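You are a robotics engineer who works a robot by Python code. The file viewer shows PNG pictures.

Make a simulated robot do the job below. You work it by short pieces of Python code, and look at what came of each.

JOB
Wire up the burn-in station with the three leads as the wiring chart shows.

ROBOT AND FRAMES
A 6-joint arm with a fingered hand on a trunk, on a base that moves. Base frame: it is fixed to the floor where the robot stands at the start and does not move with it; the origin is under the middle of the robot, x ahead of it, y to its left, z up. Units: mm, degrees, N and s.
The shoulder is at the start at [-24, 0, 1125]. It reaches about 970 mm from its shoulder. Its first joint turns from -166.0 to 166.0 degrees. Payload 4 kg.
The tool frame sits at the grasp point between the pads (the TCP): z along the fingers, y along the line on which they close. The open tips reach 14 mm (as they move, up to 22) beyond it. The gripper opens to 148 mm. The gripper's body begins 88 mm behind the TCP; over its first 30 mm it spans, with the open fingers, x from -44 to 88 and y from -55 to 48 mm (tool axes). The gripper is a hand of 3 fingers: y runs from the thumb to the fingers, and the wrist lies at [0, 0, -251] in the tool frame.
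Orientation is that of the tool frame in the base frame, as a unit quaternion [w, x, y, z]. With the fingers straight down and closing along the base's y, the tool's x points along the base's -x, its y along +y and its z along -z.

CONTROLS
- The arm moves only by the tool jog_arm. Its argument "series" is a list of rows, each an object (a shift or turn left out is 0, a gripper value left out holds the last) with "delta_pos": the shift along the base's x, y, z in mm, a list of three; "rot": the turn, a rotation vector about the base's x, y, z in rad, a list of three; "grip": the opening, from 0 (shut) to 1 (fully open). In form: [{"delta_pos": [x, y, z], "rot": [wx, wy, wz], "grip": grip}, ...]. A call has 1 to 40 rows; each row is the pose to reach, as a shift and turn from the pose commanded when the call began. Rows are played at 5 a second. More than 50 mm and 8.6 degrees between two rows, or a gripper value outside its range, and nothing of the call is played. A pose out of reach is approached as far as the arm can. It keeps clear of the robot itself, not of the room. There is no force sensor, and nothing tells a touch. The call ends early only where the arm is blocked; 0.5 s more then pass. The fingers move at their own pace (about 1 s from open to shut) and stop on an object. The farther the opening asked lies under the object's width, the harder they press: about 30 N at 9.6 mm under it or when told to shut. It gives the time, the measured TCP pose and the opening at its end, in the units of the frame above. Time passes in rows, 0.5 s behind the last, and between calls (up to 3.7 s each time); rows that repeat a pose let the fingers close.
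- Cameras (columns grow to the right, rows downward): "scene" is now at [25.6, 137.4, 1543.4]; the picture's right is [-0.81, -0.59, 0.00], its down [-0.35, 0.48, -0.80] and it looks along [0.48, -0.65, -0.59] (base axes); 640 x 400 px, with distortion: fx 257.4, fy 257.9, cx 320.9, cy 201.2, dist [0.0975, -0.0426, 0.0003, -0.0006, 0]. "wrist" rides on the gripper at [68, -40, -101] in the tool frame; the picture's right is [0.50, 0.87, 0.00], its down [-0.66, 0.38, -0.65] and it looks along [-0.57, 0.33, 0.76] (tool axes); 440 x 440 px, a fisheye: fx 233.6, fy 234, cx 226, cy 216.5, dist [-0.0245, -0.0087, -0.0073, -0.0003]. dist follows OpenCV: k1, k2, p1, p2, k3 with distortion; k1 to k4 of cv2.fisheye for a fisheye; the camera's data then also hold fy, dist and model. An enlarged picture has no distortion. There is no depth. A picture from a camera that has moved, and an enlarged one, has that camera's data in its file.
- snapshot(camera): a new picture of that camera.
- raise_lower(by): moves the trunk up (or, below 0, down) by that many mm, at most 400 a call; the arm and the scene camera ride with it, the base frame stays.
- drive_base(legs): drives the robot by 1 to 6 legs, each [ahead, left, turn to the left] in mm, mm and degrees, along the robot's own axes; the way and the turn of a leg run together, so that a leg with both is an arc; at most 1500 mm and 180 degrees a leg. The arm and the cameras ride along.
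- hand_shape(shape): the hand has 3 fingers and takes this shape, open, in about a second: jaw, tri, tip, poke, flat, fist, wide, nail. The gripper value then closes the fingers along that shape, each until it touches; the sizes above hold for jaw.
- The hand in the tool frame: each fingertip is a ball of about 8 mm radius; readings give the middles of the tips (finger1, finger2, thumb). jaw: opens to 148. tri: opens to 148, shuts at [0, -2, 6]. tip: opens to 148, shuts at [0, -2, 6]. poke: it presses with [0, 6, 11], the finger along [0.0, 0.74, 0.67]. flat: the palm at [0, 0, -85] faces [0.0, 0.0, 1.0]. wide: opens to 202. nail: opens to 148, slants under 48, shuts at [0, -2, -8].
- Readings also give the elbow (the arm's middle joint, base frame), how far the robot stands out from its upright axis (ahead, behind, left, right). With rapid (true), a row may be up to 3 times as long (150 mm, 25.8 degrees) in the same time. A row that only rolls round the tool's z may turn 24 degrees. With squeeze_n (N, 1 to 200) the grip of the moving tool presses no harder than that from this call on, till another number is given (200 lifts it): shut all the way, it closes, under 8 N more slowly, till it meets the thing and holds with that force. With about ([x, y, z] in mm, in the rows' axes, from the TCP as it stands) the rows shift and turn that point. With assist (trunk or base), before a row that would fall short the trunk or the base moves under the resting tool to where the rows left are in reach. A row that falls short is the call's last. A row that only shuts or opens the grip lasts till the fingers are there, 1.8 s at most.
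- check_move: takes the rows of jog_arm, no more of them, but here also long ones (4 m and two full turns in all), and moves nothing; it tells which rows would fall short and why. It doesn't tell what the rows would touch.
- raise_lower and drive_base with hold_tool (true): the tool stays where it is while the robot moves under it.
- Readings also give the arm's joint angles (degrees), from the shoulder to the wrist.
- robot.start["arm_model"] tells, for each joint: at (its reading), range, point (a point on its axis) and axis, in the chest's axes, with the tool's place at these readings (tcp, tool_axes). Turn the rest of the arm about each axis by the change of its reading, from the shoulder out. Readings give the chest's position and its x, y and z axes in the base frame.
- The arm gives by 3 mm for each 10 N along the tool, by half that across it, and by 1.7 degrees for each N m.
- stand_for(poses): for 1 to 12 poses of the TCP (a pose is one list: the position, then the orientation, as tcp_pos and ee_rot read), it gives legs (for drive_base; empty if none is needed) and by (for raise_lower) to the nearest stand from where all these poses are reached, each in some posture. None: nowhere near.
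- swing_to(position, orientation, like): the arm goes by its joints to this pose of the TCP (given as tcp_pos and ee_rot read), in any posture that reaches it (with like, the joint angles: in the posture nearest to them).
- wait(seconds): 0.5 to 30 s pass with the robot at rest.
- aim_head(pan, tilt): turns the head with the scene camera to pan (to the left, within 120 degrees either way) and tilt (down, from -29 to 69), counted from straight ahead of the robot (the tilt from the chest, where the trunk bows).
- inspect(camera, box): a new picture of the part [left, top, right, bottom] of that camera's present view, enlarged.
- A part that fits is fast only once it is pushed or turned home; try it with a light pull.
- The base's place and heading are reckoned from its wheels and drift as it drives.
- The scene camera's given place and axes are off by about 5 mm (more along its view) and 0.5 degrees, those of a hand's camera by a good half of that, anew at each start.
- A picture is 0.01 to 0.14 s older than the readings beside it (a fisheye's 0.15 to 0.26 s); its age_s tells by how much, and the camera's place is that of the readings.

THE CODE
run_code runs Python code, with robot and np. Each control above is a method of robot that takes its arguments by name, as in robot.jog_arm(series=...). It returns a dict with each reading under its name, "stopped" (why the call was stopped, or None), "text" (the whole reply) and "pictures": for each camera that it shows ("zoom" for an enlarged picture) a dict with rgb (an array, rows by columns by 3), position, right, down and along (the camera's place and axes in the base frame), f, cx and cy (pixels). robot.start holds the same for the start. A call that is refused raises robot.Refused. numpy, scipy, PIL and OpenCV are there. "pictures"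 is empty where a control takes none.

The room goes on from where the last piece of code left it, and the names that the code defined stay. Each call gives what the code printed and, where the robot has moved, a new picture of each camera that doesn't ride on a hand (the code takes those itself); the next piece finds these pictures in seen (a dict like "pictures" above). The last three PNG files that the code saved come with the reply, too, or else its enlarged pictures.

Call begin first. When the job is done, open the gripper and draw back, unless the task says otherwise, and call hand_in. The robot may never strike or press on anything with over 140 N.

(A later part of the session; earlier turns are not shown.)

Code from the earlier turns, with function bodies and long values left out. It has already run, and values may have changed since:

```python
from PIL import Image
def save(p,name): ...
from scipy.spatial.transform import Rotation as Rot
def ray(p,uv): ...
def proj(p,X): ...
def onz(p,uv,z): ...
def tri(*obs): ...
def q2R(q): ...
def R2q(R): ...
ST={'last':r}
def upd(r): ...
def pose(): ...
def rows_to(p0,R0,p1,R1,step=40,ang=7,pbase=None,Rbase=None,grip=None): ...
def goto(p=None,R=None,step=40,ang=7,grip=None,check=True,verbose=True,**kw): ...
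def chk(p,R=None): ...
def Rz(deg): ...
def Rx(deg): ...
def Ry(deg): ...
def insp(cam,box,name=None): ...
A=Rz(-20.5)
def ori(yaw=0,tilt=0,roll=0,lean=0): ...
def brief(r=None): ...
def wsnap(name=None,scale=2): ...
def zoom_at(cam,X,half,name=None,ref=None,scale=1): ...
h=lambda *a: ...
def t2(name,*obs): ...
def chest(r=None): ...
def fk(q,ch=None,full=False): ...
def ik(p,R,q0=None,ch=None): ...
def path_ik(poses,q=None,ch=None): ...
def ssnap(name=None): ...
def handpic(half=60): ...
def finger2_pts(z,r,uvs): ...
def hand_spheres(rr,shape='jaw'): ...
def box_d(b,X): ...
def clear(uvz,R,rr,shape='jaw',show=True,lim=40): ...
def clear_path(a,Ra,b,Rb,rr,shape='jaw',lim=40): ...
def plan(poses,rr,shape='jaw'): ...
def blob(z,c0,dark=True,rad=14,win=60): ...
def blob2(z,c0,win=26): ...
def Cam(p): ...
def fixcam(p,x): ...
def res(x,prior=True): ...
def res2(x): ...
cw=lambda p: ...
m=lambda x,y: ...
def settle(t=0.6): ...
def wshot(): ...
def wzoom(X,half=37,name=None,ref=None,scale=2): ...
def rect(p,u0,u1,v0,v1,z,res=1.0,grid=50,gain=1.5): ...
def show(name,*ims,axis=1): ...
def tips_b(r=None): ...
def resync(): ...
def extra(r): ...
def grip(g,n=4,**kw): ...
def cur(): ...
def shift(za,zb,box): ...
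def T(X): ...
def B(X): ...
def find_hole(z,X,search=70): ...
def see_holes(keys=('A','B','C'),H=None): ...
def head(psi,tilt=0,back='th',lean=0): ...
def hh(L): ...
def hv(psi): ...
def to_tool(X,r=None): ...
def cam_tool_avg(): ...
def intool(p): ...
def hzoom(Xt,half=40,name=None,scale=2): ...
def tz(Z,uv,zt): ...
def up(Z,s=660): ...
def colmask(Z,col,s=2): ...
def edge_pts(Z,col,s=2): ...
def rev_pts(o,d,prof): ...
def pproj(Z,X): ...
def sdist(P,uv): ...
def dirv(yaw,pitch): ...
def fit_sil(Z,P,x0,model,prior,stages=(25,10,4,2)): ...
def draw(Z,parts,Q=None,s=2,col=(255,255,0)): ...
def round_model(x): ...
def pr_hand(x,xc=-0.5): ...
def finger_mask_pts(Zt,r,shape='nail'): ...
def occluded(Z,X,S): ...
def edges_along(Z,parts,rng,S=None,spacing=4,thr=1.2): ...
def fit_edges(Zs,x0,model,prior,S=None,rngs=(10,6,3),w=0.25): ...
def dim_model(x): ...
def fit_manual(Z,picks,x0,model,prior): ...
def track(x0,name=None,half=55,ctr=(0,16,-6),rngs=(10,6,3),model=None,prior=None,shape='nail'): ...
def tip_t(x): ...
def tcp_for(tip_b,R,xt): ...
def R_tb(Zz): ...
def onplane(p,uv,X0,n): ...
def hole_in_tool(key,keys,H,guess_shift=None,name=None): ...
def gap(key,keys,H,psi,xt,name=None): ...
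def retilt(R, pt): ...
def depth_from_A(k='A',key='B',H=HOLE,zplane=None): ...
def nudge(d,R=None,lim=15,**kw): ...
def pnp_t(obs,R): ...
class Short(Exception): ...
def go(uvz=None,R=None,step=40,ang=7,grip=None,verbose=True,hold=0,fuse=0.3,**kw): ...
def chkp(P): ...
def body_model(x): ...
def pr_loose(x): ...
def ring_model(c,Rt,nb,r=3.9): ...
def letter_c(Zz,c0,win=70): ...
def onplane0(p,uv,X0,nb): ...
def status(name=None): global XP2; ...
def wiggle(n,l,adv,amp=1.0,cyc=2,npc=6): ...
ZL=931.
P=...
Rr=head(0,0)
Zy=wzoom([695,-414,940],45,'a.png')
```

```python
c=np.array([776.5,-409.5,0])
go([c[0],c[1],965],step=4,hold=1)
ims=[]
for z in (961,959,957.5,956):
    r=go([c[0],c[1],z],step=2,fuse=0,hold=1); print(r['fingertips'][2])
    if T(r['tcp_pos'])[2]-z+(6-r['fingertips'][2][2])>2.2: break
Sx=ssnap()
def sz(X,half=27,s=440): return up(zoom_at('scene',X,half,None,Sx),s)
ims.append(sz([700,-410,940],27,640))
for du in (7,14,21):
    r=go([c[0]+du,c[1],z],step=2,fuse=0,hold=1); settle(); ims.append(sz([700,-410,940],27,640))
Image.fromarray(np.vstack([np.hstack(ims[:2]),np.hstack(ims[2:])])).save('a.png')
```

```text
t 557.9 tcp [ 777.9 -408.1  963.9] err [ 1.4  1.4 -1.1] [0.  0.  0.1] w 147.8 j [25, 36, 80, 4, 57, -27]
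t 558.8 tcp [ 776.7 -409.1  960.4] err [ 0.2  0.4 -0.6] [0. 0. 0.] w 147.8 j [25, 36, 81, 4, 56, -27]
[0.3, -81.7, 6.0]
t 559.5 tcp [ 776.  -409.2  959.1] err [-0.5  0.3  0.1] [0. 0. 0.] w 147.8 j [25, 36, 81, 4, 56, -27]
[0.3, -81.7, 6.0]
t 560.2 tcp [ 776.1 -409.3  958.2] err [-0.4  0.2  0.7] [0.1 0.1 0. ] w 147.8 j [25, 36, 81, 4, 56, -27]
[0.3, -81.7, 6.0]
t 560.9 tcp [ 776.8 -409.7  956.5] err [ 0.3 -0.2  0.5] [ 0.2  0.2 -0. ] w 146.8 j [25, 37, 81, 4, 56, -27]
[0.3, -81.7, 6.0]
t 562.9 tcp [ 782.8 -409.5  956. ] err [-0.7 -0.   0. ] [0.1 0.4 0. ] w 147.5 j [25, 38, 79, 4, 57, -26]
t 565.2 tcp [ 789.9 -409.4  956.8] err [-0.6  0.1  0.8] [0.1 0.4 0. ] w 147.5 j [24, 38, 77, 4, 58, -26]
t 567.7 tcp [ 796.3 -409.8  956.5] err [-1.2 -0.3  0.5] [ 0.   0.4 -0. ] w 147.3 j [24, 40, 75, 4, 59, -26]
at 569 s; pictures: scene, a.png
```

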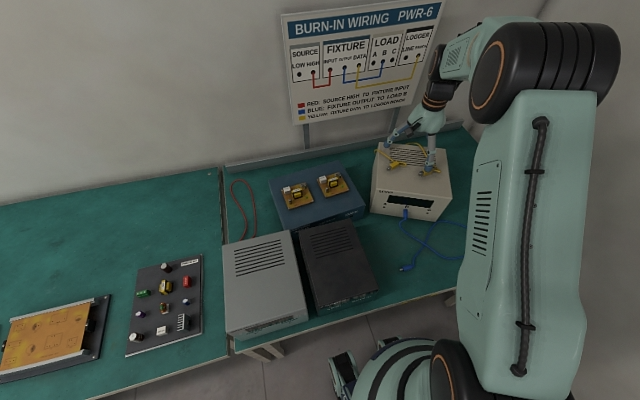

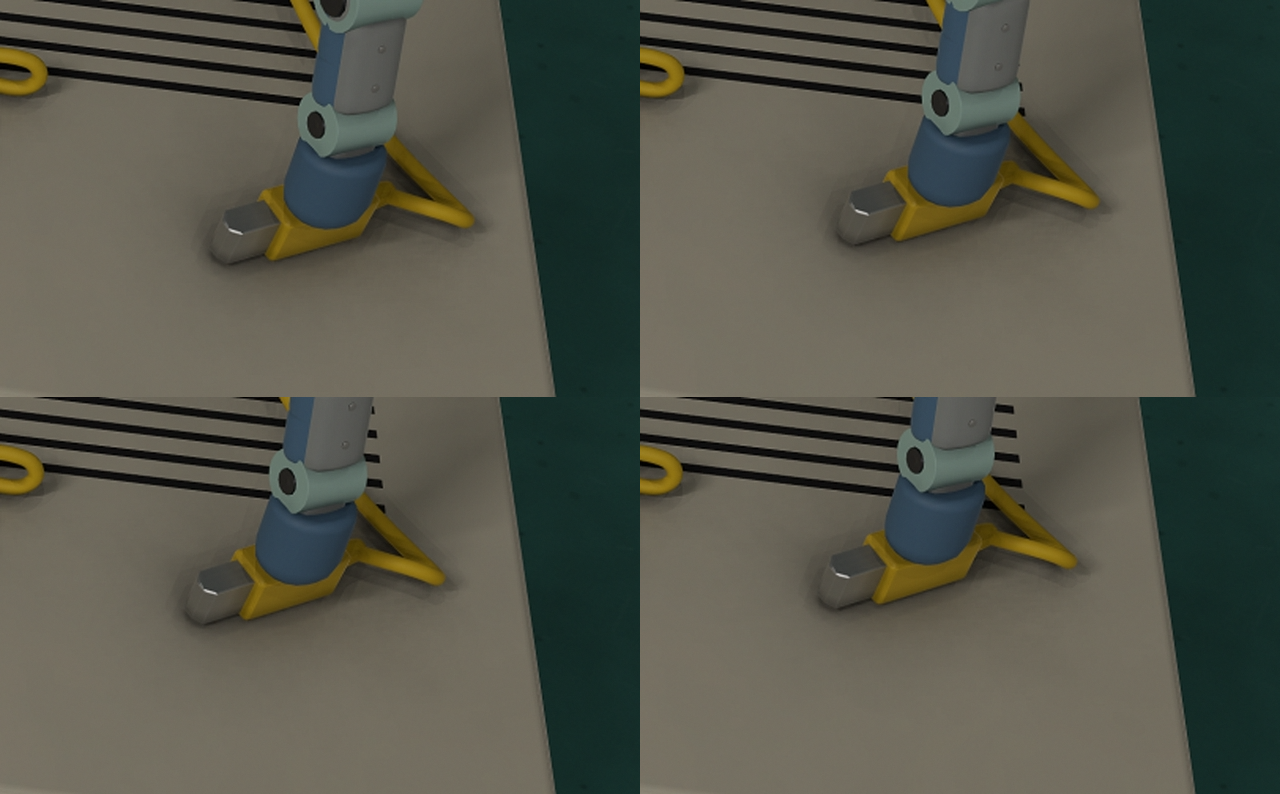

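```python
c=cur(); go([c[0],c[1],963],step=2,fuse=0,hold=1); go([c[0]+4.5,c[1],963],step=2,fuse=0,hold=1); c=cur()
ims=[]
go([c[0],c[1],956],step=2,fuse=0,hold=1); settle(); ims.append(sz([720,-410,940],27,640))
for du,dz in ((5,0.3),(10,1.5),(15,3.2)):
    r=go([c[0]+du,c[1],956-dz],step=1.5,fuse=0,hold=1); settle(); ims.append(sz([720,-410,940],27,640))
Image.fromarray(np.vstack([np.hstack(ims[:2]),np.hstack(ims[2:])])).save('a.png')
```

```text
t 569.9 tcp [ 797.7 -409.1  963.3] err [0.2 0.4 0.3] [0. 0. 0.] w 146.3 j [24, 39, 75, 4, 59, -26]
t 570.8 tcp [ 800.7 -410.   963.4] err [-1.3 -0.5  0.4] [0. 0. 0.] w 147.4 j [24, 39, 74, 4, 60, -26]
t 572.1 tcp [ 803.8 -408.4  956.5] err [1.8 1.1 0.5] [0.1 0.3 0. ] w 147.3 j [24, 40, 74, 4, 59, -26]
t 574.9 tcp [ 806.2 -408.9  957.3] err [-0.8  0.6  1.6] [0.1 0.3 0.1] w 147.5 j [24, 41, 72, 3, 60, -25]
t 576.7 tcp [ 810.9 -409.2  956.6] err [-1.1  0.3  2.1] [0.  0.6 0. ] w 147.0 j [24, 42, 71, 3, 61, -25]
t 578.8 tcp [ 815.2 -410.1  955.8] err [-1.8 -0.6  3. ] [ 0.1  1.  -0.2] w 147.5 j [23, 43, 69, 3, 62, -24]
at 579 s; pictures: scene, a.png
```

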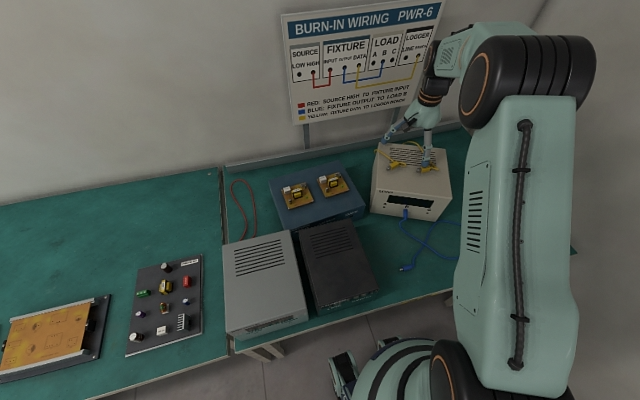

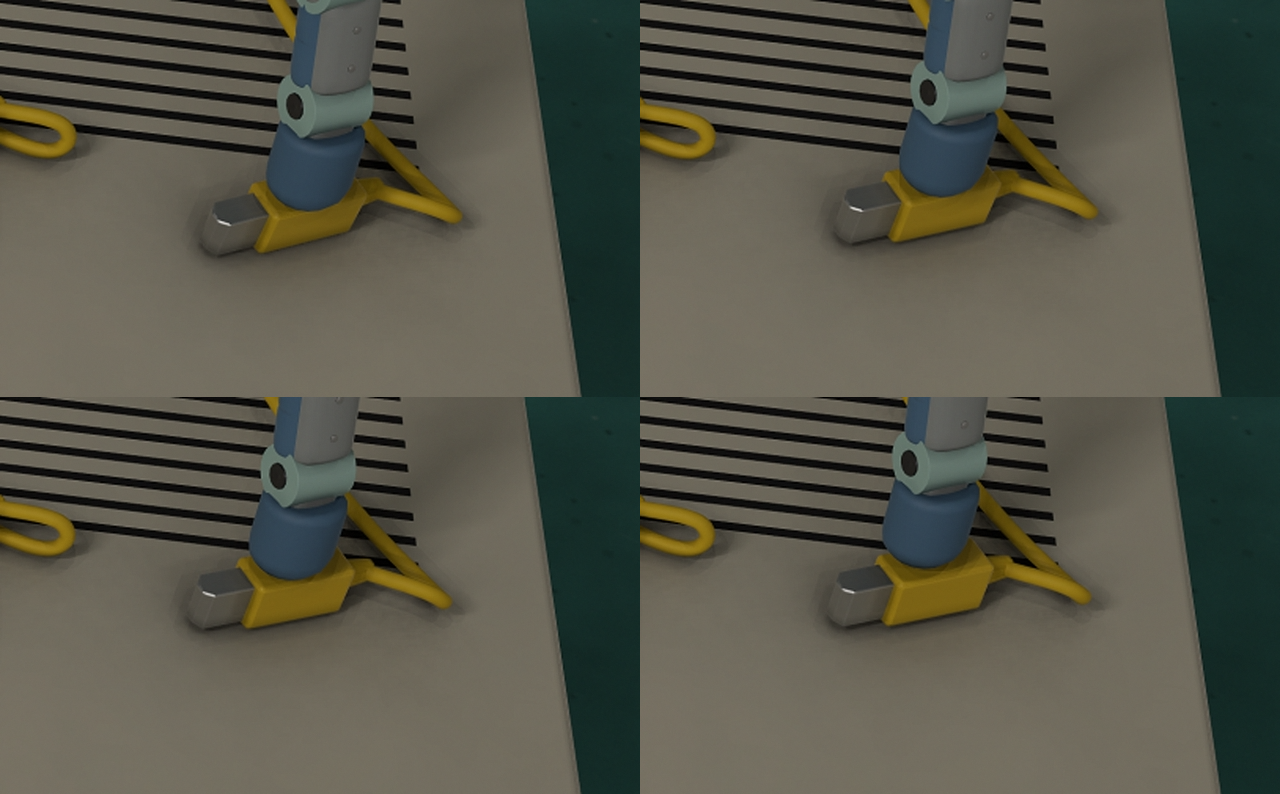

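```python
c=cur(); ims=[]
for du,dz in ((4,0),(8,0.3),(12,0.6),(16,1.0)):
    r=go([c[0]+du,c[1],c[2]-dz],step=1.5,fuse=0,hold=1); settle(); ims.append(sz([735,-410,940],27,640))
Image.fromarray(np.vstack([np.hstack(ims[:2]),np.hstack(ims[2:])])).save('a.png')
```

```text
t 580.3 tcp [ 819.7 -409.5  956.3] err [-1.3 -0.   3.5] [-0.   1.2  0. ] w 147.6 j [23, 44, 67, 3, 63, -24]
t 582.3 tcp [ 826.4 -410.   953.5] err [ 1.4 -0.5  1. ] [ 0.1 -0.  -0.1] w 147.0 j [23, 44, 67, 3, 62, -24]
t 583.8 tcp [ 829.  -409.6  952.1] err [ 0.  -0.1 -0.1] [ 0.1 -0.  -0.1] w 147.0 j [23, 44, 66, 3, 63, -24]
t 585.3 tcp [ 833.1 -410.1  951.4] err [ 0.1 -0.6 -0.4] [ 0.1 -0.  -0.1] w 147.0 j [23, 45, 65, 3, 63, -24]
at 586 s; pictures: scene, a.png
```

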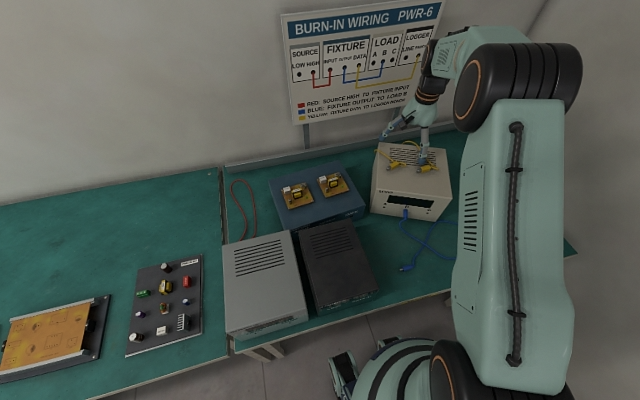

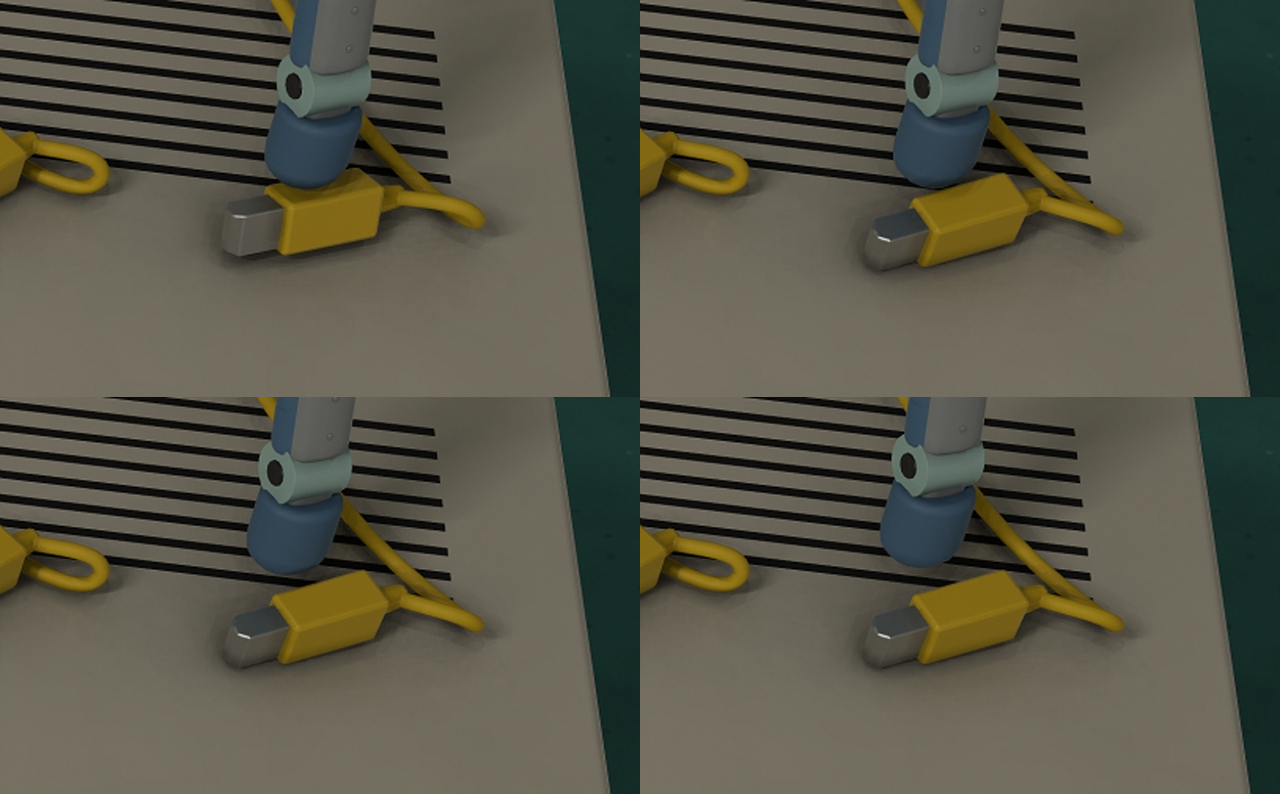

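```python
c=cur(); go([c[0],c[1],990],step=8)
go([735,-330,1010],head(95,0),step=15,hold=1); settle()
Zy=wzoom([728,-408,940],50,'a.png'); Wl=wshot()
show('b.png',rect(Zy,690,770,-450,-370,ZL+15.3,0.15,10),rect(Wl,620,900,-530,-250,ZL,0.525,20))
```

```text
t 587.4 tcp [ 832.9 -408.9  991. ] err [-0.1  0.6  1. ] [ 0.1 -0.1 -0.1] w 147.0 j [23, 42, 64, 3, 67, -24]
t 590.6 tcp [ 735.9 -329.8 1010. ] err [0.9 0.2 0. ] [-0.1 -0.   0.2] w 147.0 j [19, 23, 95, 3, 55, -116]
at 592 s; pictures: scene, a.png, b.png
```

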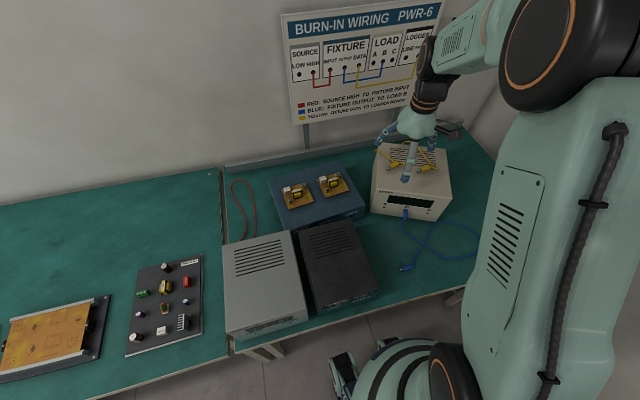

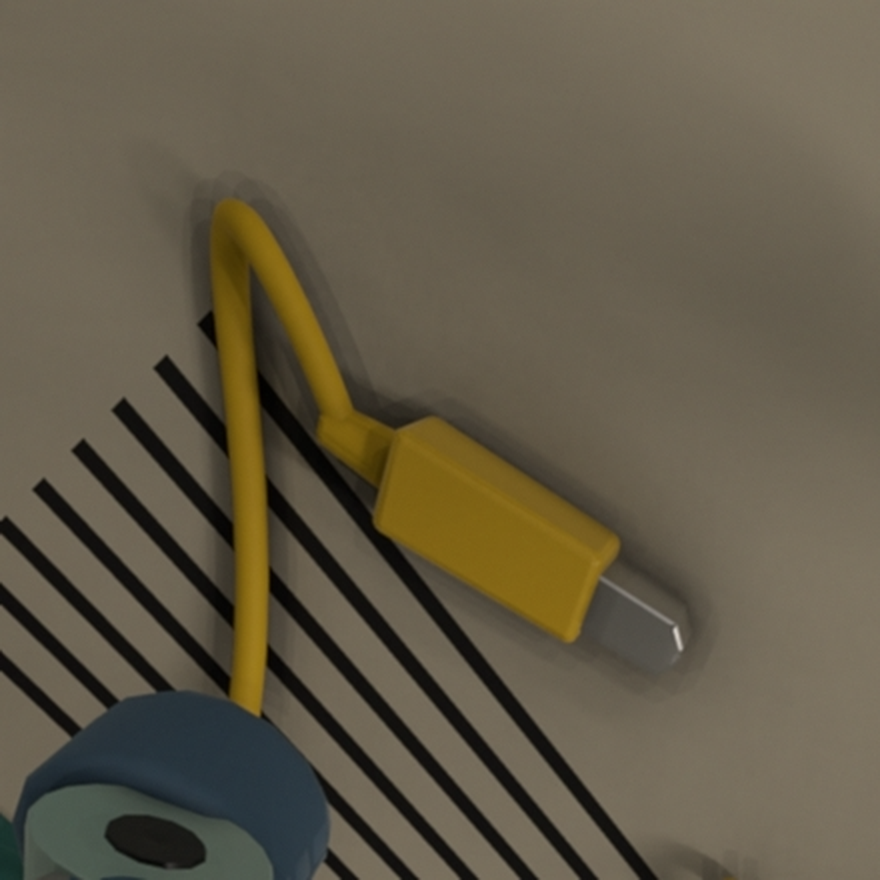

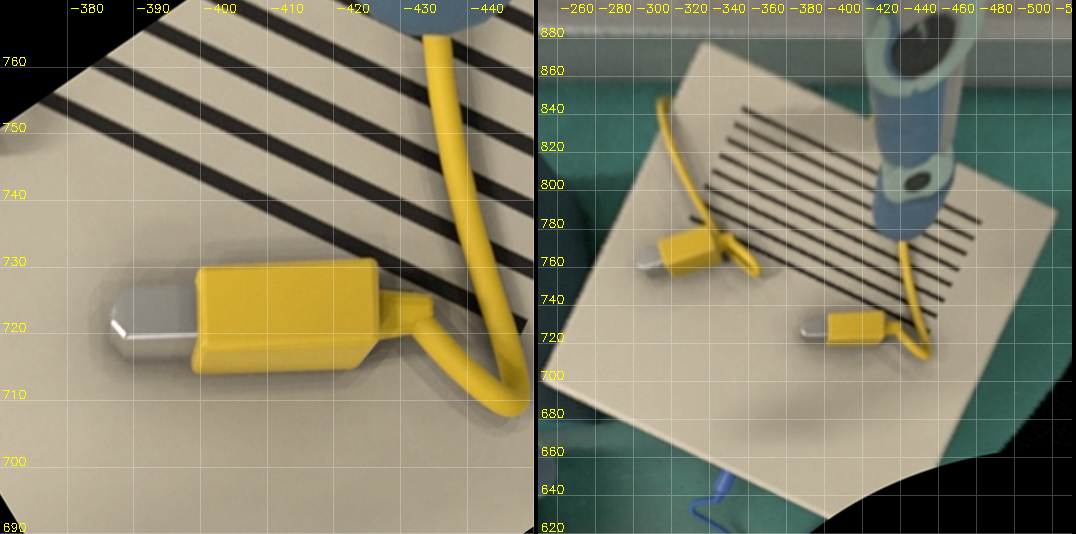

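```python
THT=np.array([0,-82,6.])
def roll_pose(C,psi,zs,phi,hgt,xoff=2.0,lean0=-25,pitch=12,side=-1):
    # C: centre of the plug (u,v); it rolls toward psi+90*side
    rd=hv(psi+90*side); ax=np.cross([0,0,1.],rd); E=np.array([C[0],C[1],zs])+rd*6.65
    Q=Rot.from_rotvec(ax*np.radians(phi)).as_matrix(); Q0=Rot.from_rotvec(ax*np.radians(lean0)).as_matrix()
    ball=E+Q@(rd*(xoff-6.65)+np.array([0,0,hgt])); Rbn=Q@Q0@(A.T@head(psi,pitch))
    return ball-Rbn@THT, A@Rbn
C1=(724.5,-413)
P=[roll_pose(C1,93,ZL,0,60),roll_pose(C1,93,ZL,0,21)]+[roll_pose(C1,93,ZL,f,21) for f in (20,40,55,68)]
plan(P,82); chkp(P)
```

```text
[ 712.7 -334.5 1011.8] [  32.4   15.1    0.   115.1   47.7   39.4 -163.9] True
   clear {}
[ 712.7 -334.5  972.8] [  32.    19.3    0.   116.7   53.5   35.5 -170.9] True
   clear {'load': (11.7, 'th.2')}
[ 727.8 -333.8  975.2] [  26.    26.2    0.    98.1   20.7   52.2 -132.4] True
   clear {'load': (11.5, 'th.2')}
[ 742.9 -333.   972.2] [  21.3   39.1    0.    75.3    7.8   77.2 -115.8] True
   clear {'load': (9.8, 'th.2')}
[ 753.  -332.4  966.7] [  18.8   52.6    0.    53.5    2.9   98.8 -109.3] True
   clear {'load': (6.6, 'th.2')}
[ 760.3 -332.1  959.9] [  17.1   75.1    0.    13.6   -0.2  128.3 -106. ] False
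   clear {'load': (2.9, 'th.2'), 'chart': (18.0, 'wrist')}
7 would fall short: row 7 (row 7: joint 5 at its end (1 is at the shoulder); short by 3.0 mm and 3.0 degrees; no clear posture reaches the last pose from here; it does with the base 100.0 mm ahead and 0.0 to the left; it does with the tool turned by [6.0, -24.0, -18.0] degrees about the base axes; with assist the robot looks for a place from which the rows are in reach)
at 592 s; pictures: scene
```

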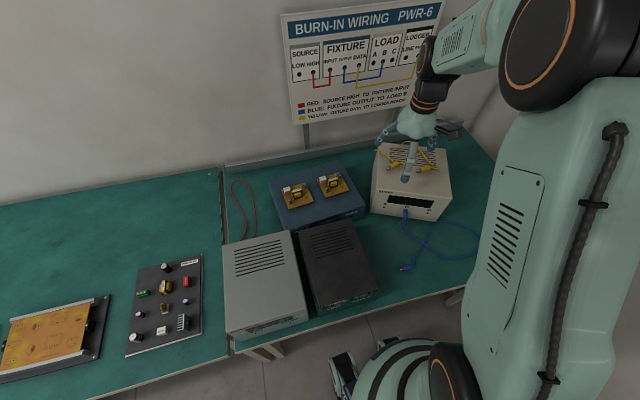

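```python
def roll_pose(C,psi,zs,phi,hgt,xoff=2.0,lean0=-32,pitch=14,side=-1,back='f1',rotmax=60):
    rd=hv(psi+90*side); ax=np.cross([0,0,1.],rd); E=np.array([C[0],C[1],zs])+rd*6.65
    Q=Rot.from_rotvec(ax*np.radians(phi)).as_matrix(); Q0=Rot.from_rotvec(ax*np.radians(lean0+min(phi,rotmax))).as_matrix()
    ball=E+Q@(rd*(xoff-6.65)+np.array([0,0,hgt])); Rbn=Q0@(A.T@head(psi,pitch,back))
    tp={'th':np.array([0,-82,6.]),'f1':np.array([71,41,6.]),'f2':np.array([-71,41,6.])}[back]
    return ball-Rbn@tp, A@Rbn
P=[([735,-330,1030],ori(0,0,-90)),([735,-330,1030],ori(0,0,-180)),([735,-330,1030],head(93,5,'f1')),roll_pose(C1,93,ZL,0,60),roll_pose(C1,93,ZL,0,21)]+[roll_pose(C1,93,ZL,f,21) for f in (20,40,60,72)]
plan(P,82); chkp(P)
```

```text
[ 735. -330. 1030.] [ 19.2  21.5   0.   94.    3.   57.3 -20.5] True
   clear {}
[ 735. -330. 1030.] [19.2 21.5  0.  94.   3.  57.3 69.5] True
   clear {}
[ 735. -330. 1030.] [ 21.5  22.8   0.   92.1   8.5  60.3 121.5] True
   clear {}
[ 708.8 -335.6 1012.8] [ 35.7  14.8   0.  119.4  62.   40.2  58.9] True
   clear {}
[ 708.8 -335.6  973.8] [ 35.3  19.4   0.  120.7  68.8  37.5  50.5] True
   clear {'load': (11.7, 'f1.2')}
[ 724.5 -334.8  977.4] [ 28.8  23.8   0.  103.6  30.3  47.3  96.1] True
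   clear {'load': (11.5, 'f1.2')}
[ 740.5 -334.   975.5] [ 23.5  35.    0.   82.1  12.8  69.9 118.6] True
   clear {'load': (9.8, 'f1.2')}
[ 754.9 -333.2  968.2] [ 19.7  51.9   0.   54.4   5.1  97.6 129.7] True
   clear {'load': (5.2, 'f1.2')}
[ 757.6 -333.1  964.6] [ 19.6  52.6   0.   53.5   5.2  97.7 129.8] True
   clear {'load': (1.6, 'f1.2')}
22 would fall short: row 10, 11, 12, 13, 14, 15, 16, 17, 18, 19, 20, 21, 22 (row 10: joint 6 at its end (1 is at the shoulder); short by 1.0 mm and 117.0 degrees; another posture of the arm reaches the last pose; with assist the robot looks for a place from which the rows are in reach)
at 592 s; pictures: scene
```

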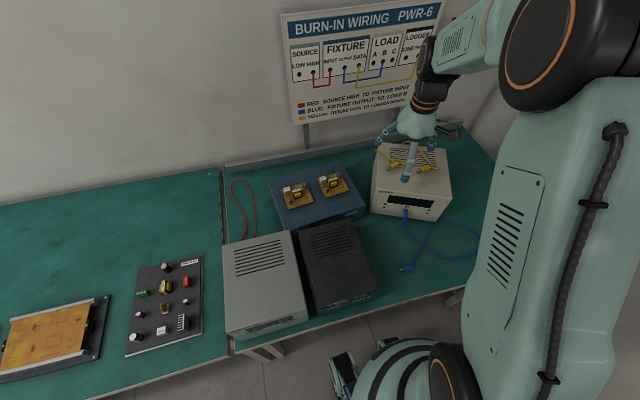

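```python
for a in P[:3]: go(*a,ang=8)
if chkp(P[3:]):
    go(*P[3],step=20,ang=5); go(*roll_pose(C1,93,ZL,0,28),step=8,hold=1)
    settle(); Zy=wzoom([724,-413,945],45,'a.png'); print(tips_b())
    show('b.png',rect(Zy,690,770,-450,-370,ZL+15.3,0.15,10),sz([724,-413,940],27,640))
```

```text
t 594.5 tcp [ 736.  -330.  1030.1] err [1.  0.  0.1] [ 0.3 -0.  -0.3] w 147.0 j [19, 22, 94, 3, 57, -20]
t 597.4 tcp [ 735.7 -330.2 1031.3] err [ 0.7 -0.2  1.3] [ 0.  -0.1 -0. ] w 147.0 j [19, 21, 94, 3, 57, 70]
t 599.4 tcp [ 734.8 -330.1 1028.8] err [-0.2 -0.1 -1.2] [ 0.   0.  -0.1] w 147.0 j [21, 23, 92, 8, 60, 122]
9 every row is in reach
t 601.2 tcp [ 708.7 -336.4 1013.3] err [-0.1 -0.8  0.5] [0.  0.  0.2] w 147.0 j [36, 15, 119, 62, 40, 59]
t 602.5 tcp [ 708.2 -336.5  980.1] err [-0.6 -0.9 -0.7] [-0.   0.2  0.2] w 147.0 j [35, 18, 120, 67, 38, 52]
[[ 725.6 -414.3  959.1]
 [ 642.9 -298.6  945.7]
 [ 764.4 -292.  1020.6]]
at 603 s; pictures: scene, a.png, b.png
```

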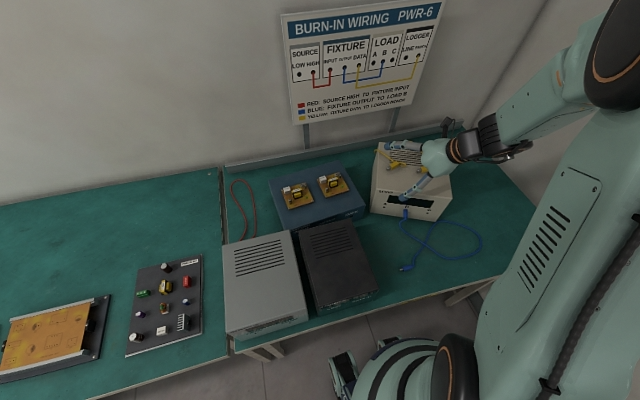

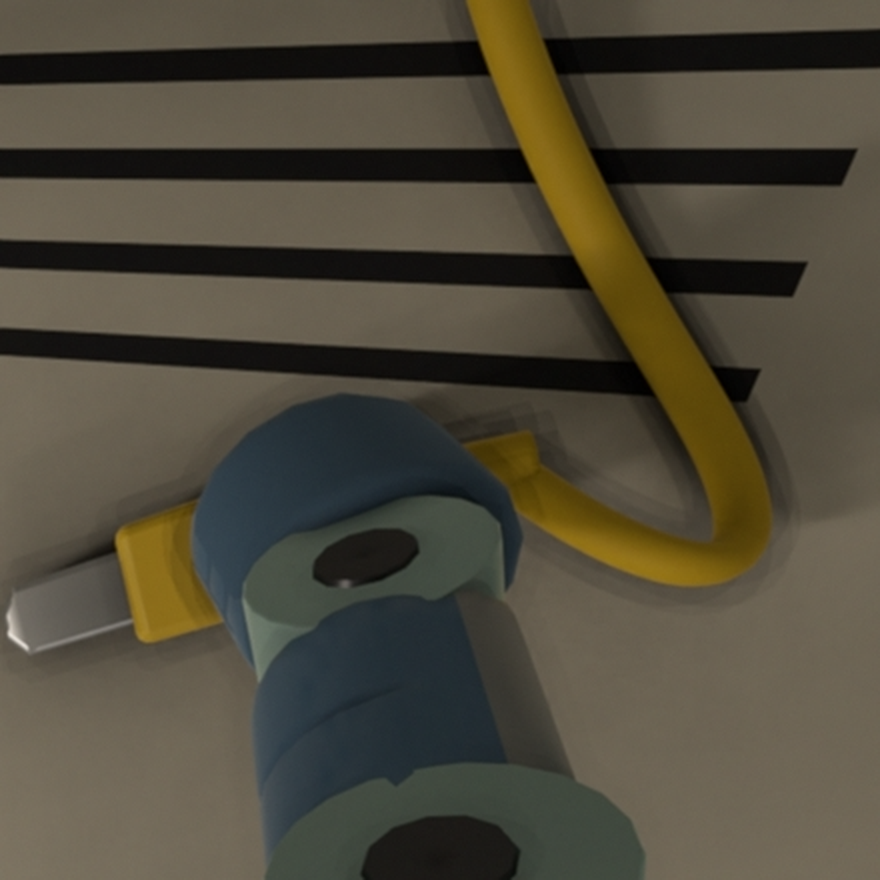

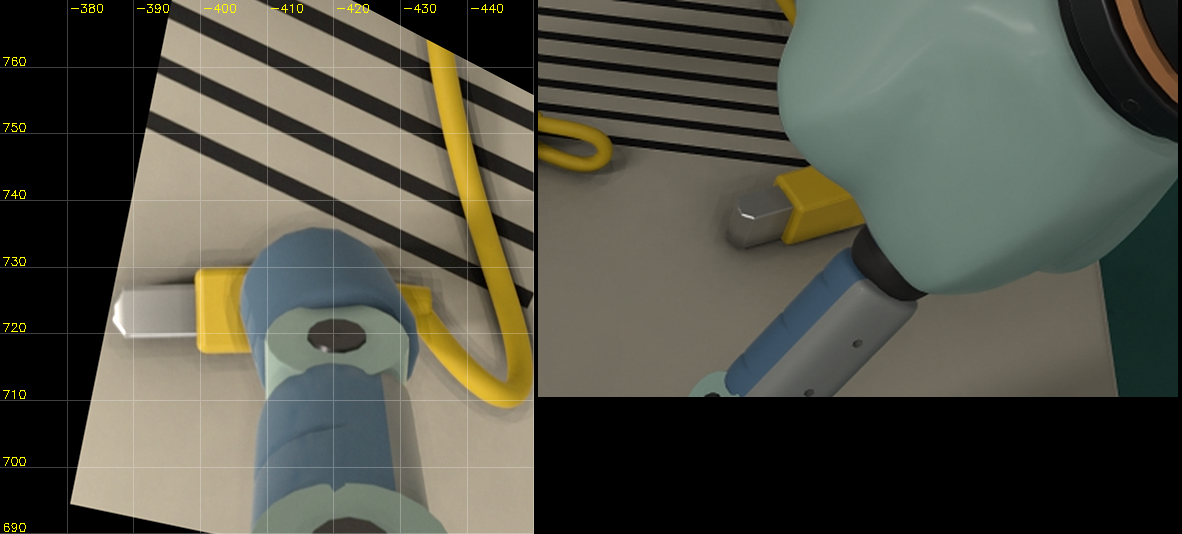

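```python
C1=(724.5,-412)
def rerr():
    pm,Rm=pose(); return np.degrees(np.linalg.norm(Rot.from_matrix(Rm@ST['cR'].T).as_rotvec()))
def fview(s=330): settle(); return up(hzoom([71,41,12],50),s)
for hg in (23,21.5,20,18.5,17):
    r=go(*roll_pose(C1,93,ZL,0,hg),step=2,fuse=0,hold=1); print(hg,round(rerr(),2),r['fingertips'][0])
    if rerr()>0.65: break
ims=[fview()]
for f in (10,20,30,40,50,60,70):
    r=go(*roll_pose(C1,93,ZL,f,hg),step=2,ang=2,fuse=0,hold=1); ims.append(fview())
Image.fromarray(np.vstack([np.hstack(ims[:4]),np.hstack(ims[4:])])).save('a.png')
show('b.png',sz([730,-413,940],27,640))
```

```text
t 604.0 tcp [ 707.4 -334.7  976.8] err [-1.5 -0.1  1. ] [-0.   0.2  0.2] w 147.0 j [35, 19, 121, 68, 37, 51]
23 0.23 [71.5, 41.2, 5.3]
t 604.7 tcp [ 708.2 -334.6  974.7] err [-0.7  0.   0.4] [-0.3  0.2  0.2] w 146.9 j [35, 19, 121, 68, 37, 51]
21.5 0.4 [71.5, 41.2, 5.3]
t 605.6 tcp [ 708.3 -334.7  973.7] err [-0.5 -0.1  0.9] [-0.6 -0.1 -0. ] w 147.4 j [35, 19, 121, 70, 37, 50]
20 0.59 [72.6, 39.5, 6.5]
t 606.5 tcp [ 706.6 -335.   973.4] err [-2.2 -0.4  2.1] [-0.9 -0.3  0.2] w 147.1 j [35, 19, 122, 70, 36, 49]
18.5 1.01 [72.6, 39.5, 6.5]
t 608.9 tcp [ 715.7 -335.   975.3] err [-0.4 -0.8  1.5] [-1.1 -0.4 -0.1] w 147.2 j [31, 20, 114, 47, 38, 76]
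t 610.9 tcp [ 721.9 -335.   977.4] err [-1.8 -1.2  2.3] [-1.1 -0.2 -0.3] w 147.6 j [28, 23, 105, 30, 45, 97]
t 612.9 tcp [ 729.7 -333.9  977.8] err [-1.7 -0.5  2.8] [-0.6 -0.  -0.3] w 147.4 j [26, 28, 95, 19, 57, 110]
t 615.2 tcp [ 736.3 -334.5  975.4] err [-2.6 -1.5  1.8] [-1.2  0.1  0.1] w 147.1 j [23, 34, 83, 12, 69, 120]
t 617.8 tcp [ 746.9 -333.5  973.5] err [ 0.8 -0.8  2.6] [-0.9 -0.   0. ] w 147.2 j [21, 42, 71, 8, 82, 126]
t 620.0 tcp [ 752.9 -332.1  969.4] err [0.2 0.2 2.5] [-1.  -0.1  0.2] w 147.5 j [19, 51, 56, 4, 96, 130]
t 621.5 tcp [ 753.5 -332.6  965.3] err [-1.3 -0.4  1. ] [-0.3  0.  -0.2] w 147.3 j [20, 52, 56, 5, 96, 130]
at 622 s; pictures: scene, a.png, b.png
```

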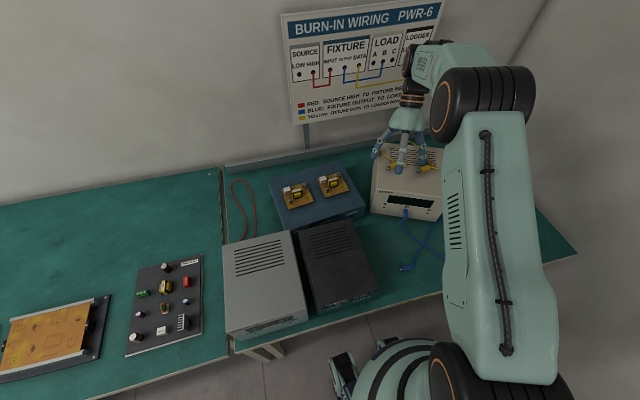

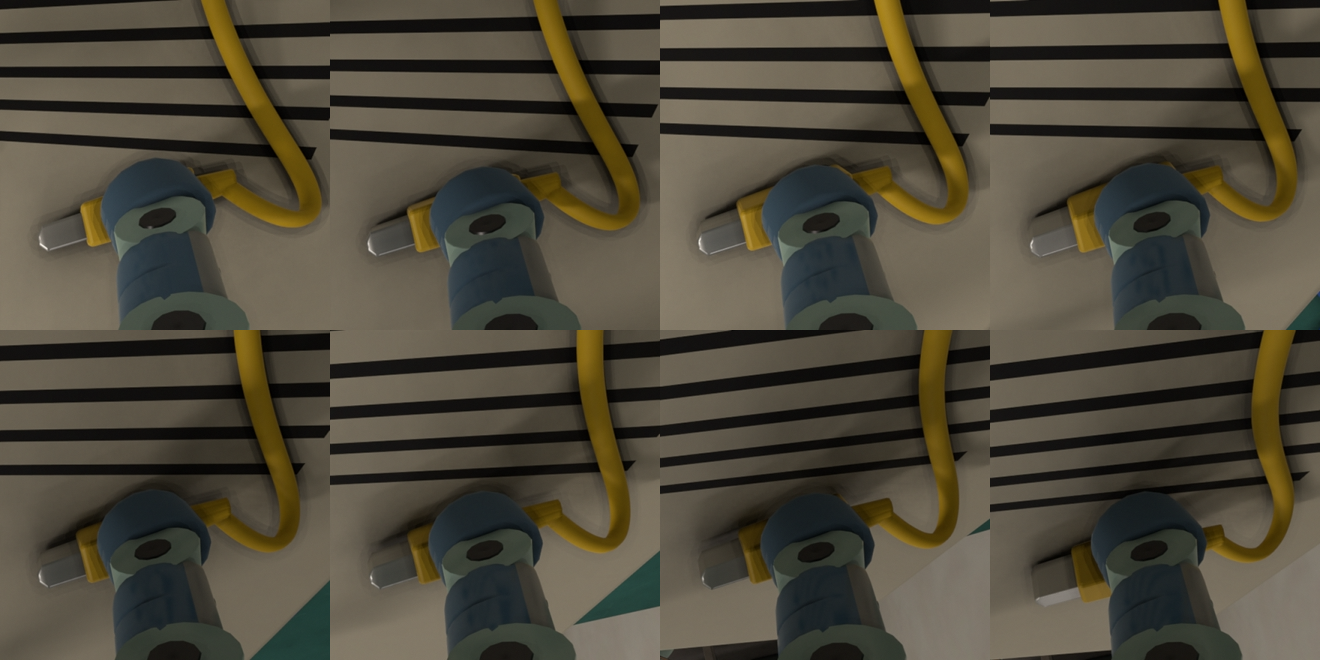

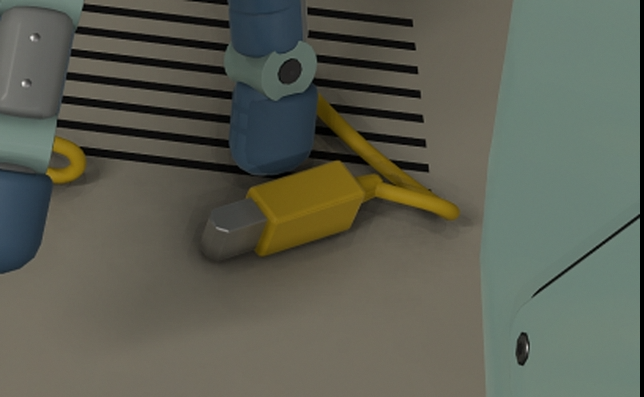

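```python
go(*roll_pose(C1,93,ZL,60,40),step=5); c=cur(); go([c[0]-15,c[1],c[2]+30],step=10)
go(*roll_pose(C1,93,ZL,30,70),step=15,ang=5); go(*roll_pose(C1,93,ZL,0,60),step=15,ang=5,hold=1)
settle(); Zy=wzoom([724,-413,945],50,'a.png')
show('b.png',rect(Zy,690,770,-450,-370,ZL+15.3,0.15,10))
```

```text
t 623.4 tcp [ 770.2 -331.2  976.5] err [-1.2  0.2 -1.2] [-0.3  0.  -0.1] w 147.3 j [19, 54, 48, 5, 101, 131]
t 624.7 tcp [ 755.7 -331.  1007.9] err [-0.3  0.3  0.6] [-0.1 -0.  -0.2] w 147.3 j [20, 49, 53, 5, 102, 130]
t 626.6 tcp [ 757.4 -332.  1019.8] err [0.3 0.1 0.2] [-0.1 -0.1 -0.2] w 147.3 j [25, 28, 86, 18, 64, 114]
t 628.3 tcp [ 709.1 -335.  1012.3] err [ 0.2 -0.4 -0.5] [-0.2 -0.1 -0.1] w 147.3 j [36, 15, 120, 63, 40, 58]
at 629 s; pictures: scene, a.png, b.png
```

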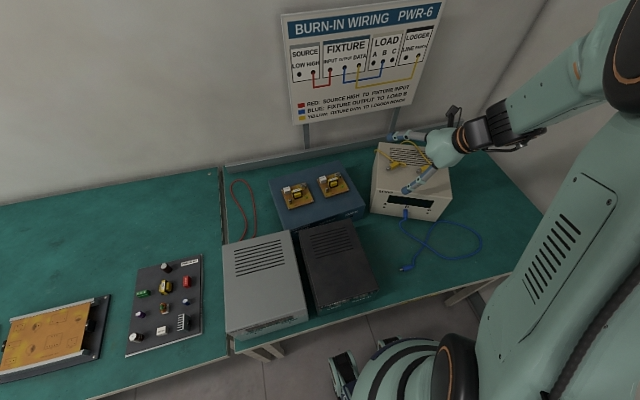

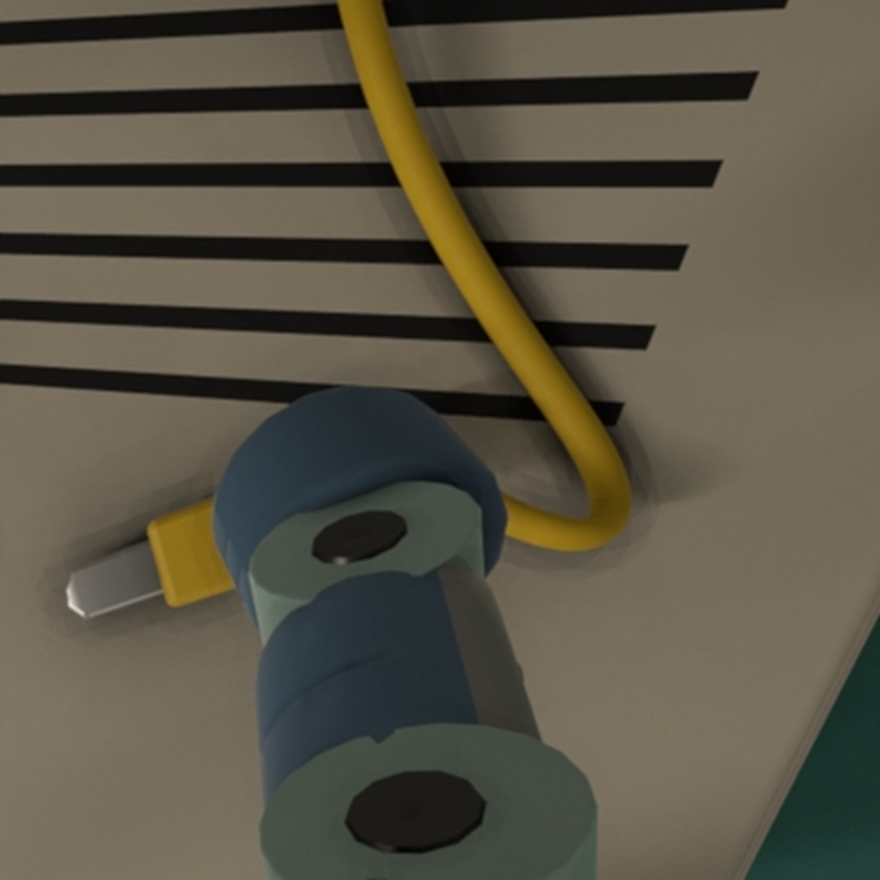

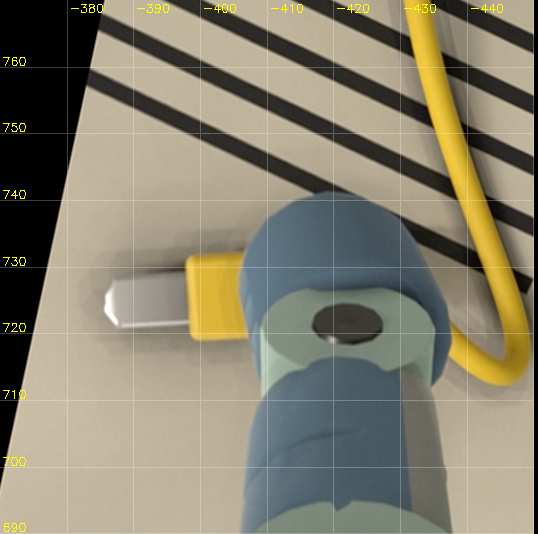

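```python
def roll2(C,psi,zs,phi,press,x0=-0.5,lean0=-30,pitch=14,side=-1,back='f1',rotmax=42,fwd=0):
    rd=hv(psi+90*side); ax=np.cross([0,0,1.],rd); E=np.array([C[0],C[1],zs])+rd*6.65
    th=min(phi,rotmax); xc=x0+6*np.radians(th-phi)
    Q=Rot.from_rotvec(ax*np.radians(phi)).as_matrix(); Q0=Rot.from_rotvec(ax*np.radians(lean0+th)).as_matrix()
    ball=E+Q@(rd*(xc-6.65)+np.array([0,0,21.8]))-np.array([0,0,press])+rd*fwd; Rbn=Q0@(A.T@head(psi,pitch,back))
    tp={'th':np.array([0,-82,6.]),'f1':np.array([71,41,6.]),'f2':np.array([-71,41,6.])}[back]
    return ball-Rbn@tp, A@Rbn
C1=(726.3,-411.5)
go(*roll2(C1,93,ZL,0,-6),step=8,hold=1)
go(*roll2(C1,93,ZL,0,0),step=2,fuse=0,hold=1); print(tips_b()[0])
go(*roll2(C1,93,ZL,0,3.2),step=2,fuse=0,hold=1); print(rerr())
ims=[fview()]; sc=[]
for f in (12,24,36,46,54):
    r=go(*roll2(C1,93,ZL,f,3.2,fwd=0.8),step=1.5,ang=2,fuse=0,hold=1); ims.append(fview())
    if f>=36: sc.append(sz([730,-413,940],20,440))
show('a.png',np.hstack(ims[:3]),np.hstack(ims[3:]),axis=0); show('b.png',*sc)
```

```text
t 630.3 tcp [ 708.2 -335.1  980. ] err [-0.7 -0.9 -1. ] [ 0.2  0.2 -0. ] w 147.3 j [34, 18, 119, 63, 38, 58]
t 631.3 tcp [ 707.6 -333.9  976.2] err [-1.3  0.3  1.2] [ 0.1  0.1 -0.1] w 147.3 j [34, 19, 120, 64, 37, 56]
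[ 725.1 -411.7  954. ]
t 632.1 tcp [ 708.1 -334.2  974.8] err [-0.8  0.   3. ] [-0.7  0.1 -0. ] w 147.2 j [34, 19, 120, 65, 36, 55]
0.7072062940389165
t 635.0 tcp [ 718.3 -334.8  976.1] err [-1.  -1.1  1.1] [-0.6  0.1  0. ] w 147.5 j [30, 21, 110, 39, 41, 86]
t 638.0 tcp [ 729.1 -332.9  977.7] err [-0.2  0.3  1.6] [-0.5  0.   0.3] w 147.5 j [26, 26, 98, 23, 53, 105]
t 641.0 tcp [ 740.  -333.3  976.4] err [ 0.7 -0.7  1.2] [-0.3  0.   0.1] w 147.0 j [24, 33, 85, 14, 67, 117]
t 643.0 tcp [ 745.1 -332.1  974.9] err [-0.3  0.2  1.4] [-0.2  0.1  0.3] w 147.2 j [22, 38, 77, 10, 75, 122]
t 644.4 tcp [ 747.  -332.6  972.5] err [-0.6 -0.4 -0. ] [-0.2  0.1  0.3] w 147.1 j [22, 38, 77, 11, 75, 122]
at 645 s; pictures: scene, a.png, b.png
```

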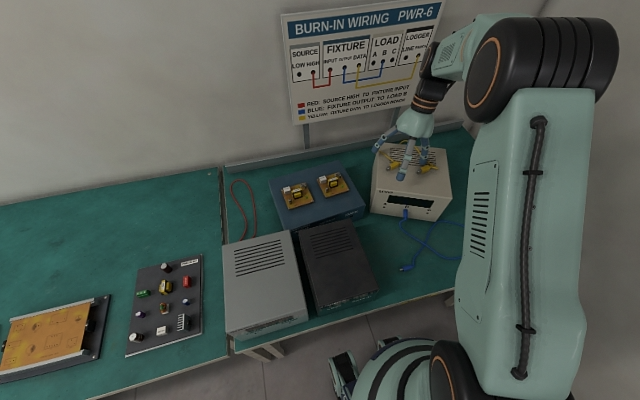

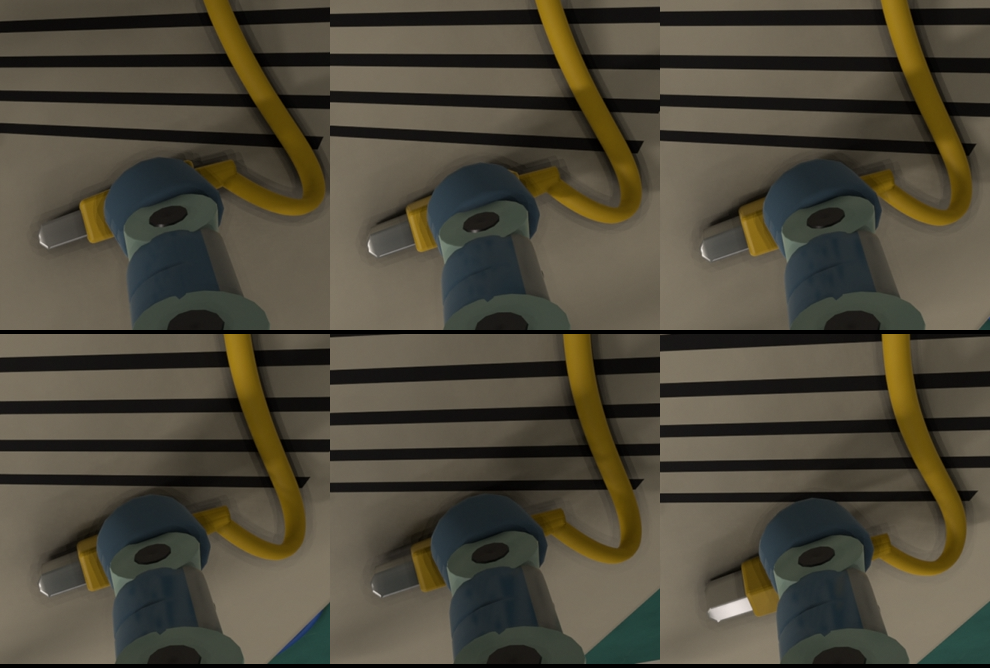

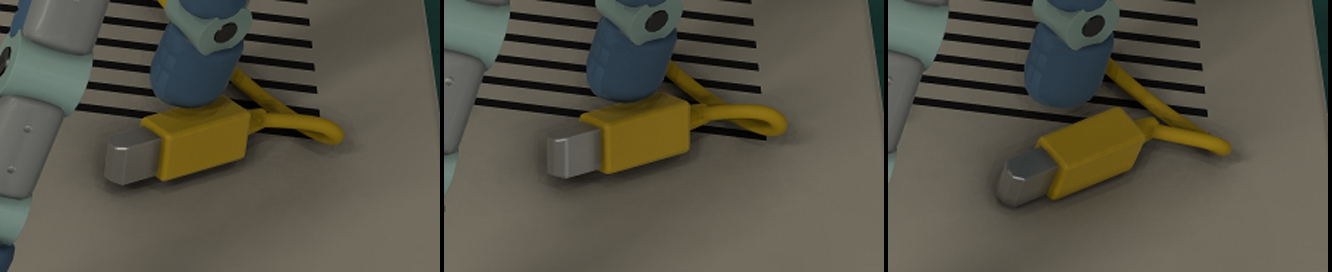

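```python
c=cur(); go([c[0],c[1],1030],step=10)
go([720,-300,1060],ori(0,0,-180),ang=7); go([680,-150,1060],ori(0,0,-90),ang=7)
r=upd(robot.drive_base(legs=[[-135,40,0]])); resync(); print(T([*r['robot x, y, heading'][:2],0]),r['robot x, y, heading']); extra(r)
P=[([540,-60,1080],ori(0,-15,-30))]
go(*P[0]); Wa=wshot(); Za=wzoom([600,-79,905],140,'a.png')
show('b.png',rect(Za,400,900,-260,200,908,0.6,20),rect(Wa,400,900,-260,200,882,0.6,20))
```

```text
t 646.6 tcp [ 747.4 -330.8 1030.4] err [-0.2  1.4  0.4] [0.1 0.  0.1] w 147.2 j [22, 34, 74, 11, 82, 123]
t 648.9 tcp [ 719.8 -299.4 1060.7] err [-0.2  0.6  0.7] [ 0.2  0.4 -0. ] w 147.2 j [16, 16, 97, 2, 60, 73]
t 651.9 tcp [ 680.8 -150.3 1059.5] err [ 0.8 -0.3 -0.5] [-0.2 -0.1  0.3] w 147.2 j [-2, 8, 109, -1, 55, 3]
[ 123.6 -127.4    0. ] [69.4, -164.8, -19.9]
t 655.8 tcp [ 539.7  -59.3 1081.4] err [-0.3  0.7  1.4] [ 0.3 -0.  -0.2] w 147.2 j [-8, 16, 94, 1, 77, -52]
at 656 s; pictures: scene, a.png, b.png
```

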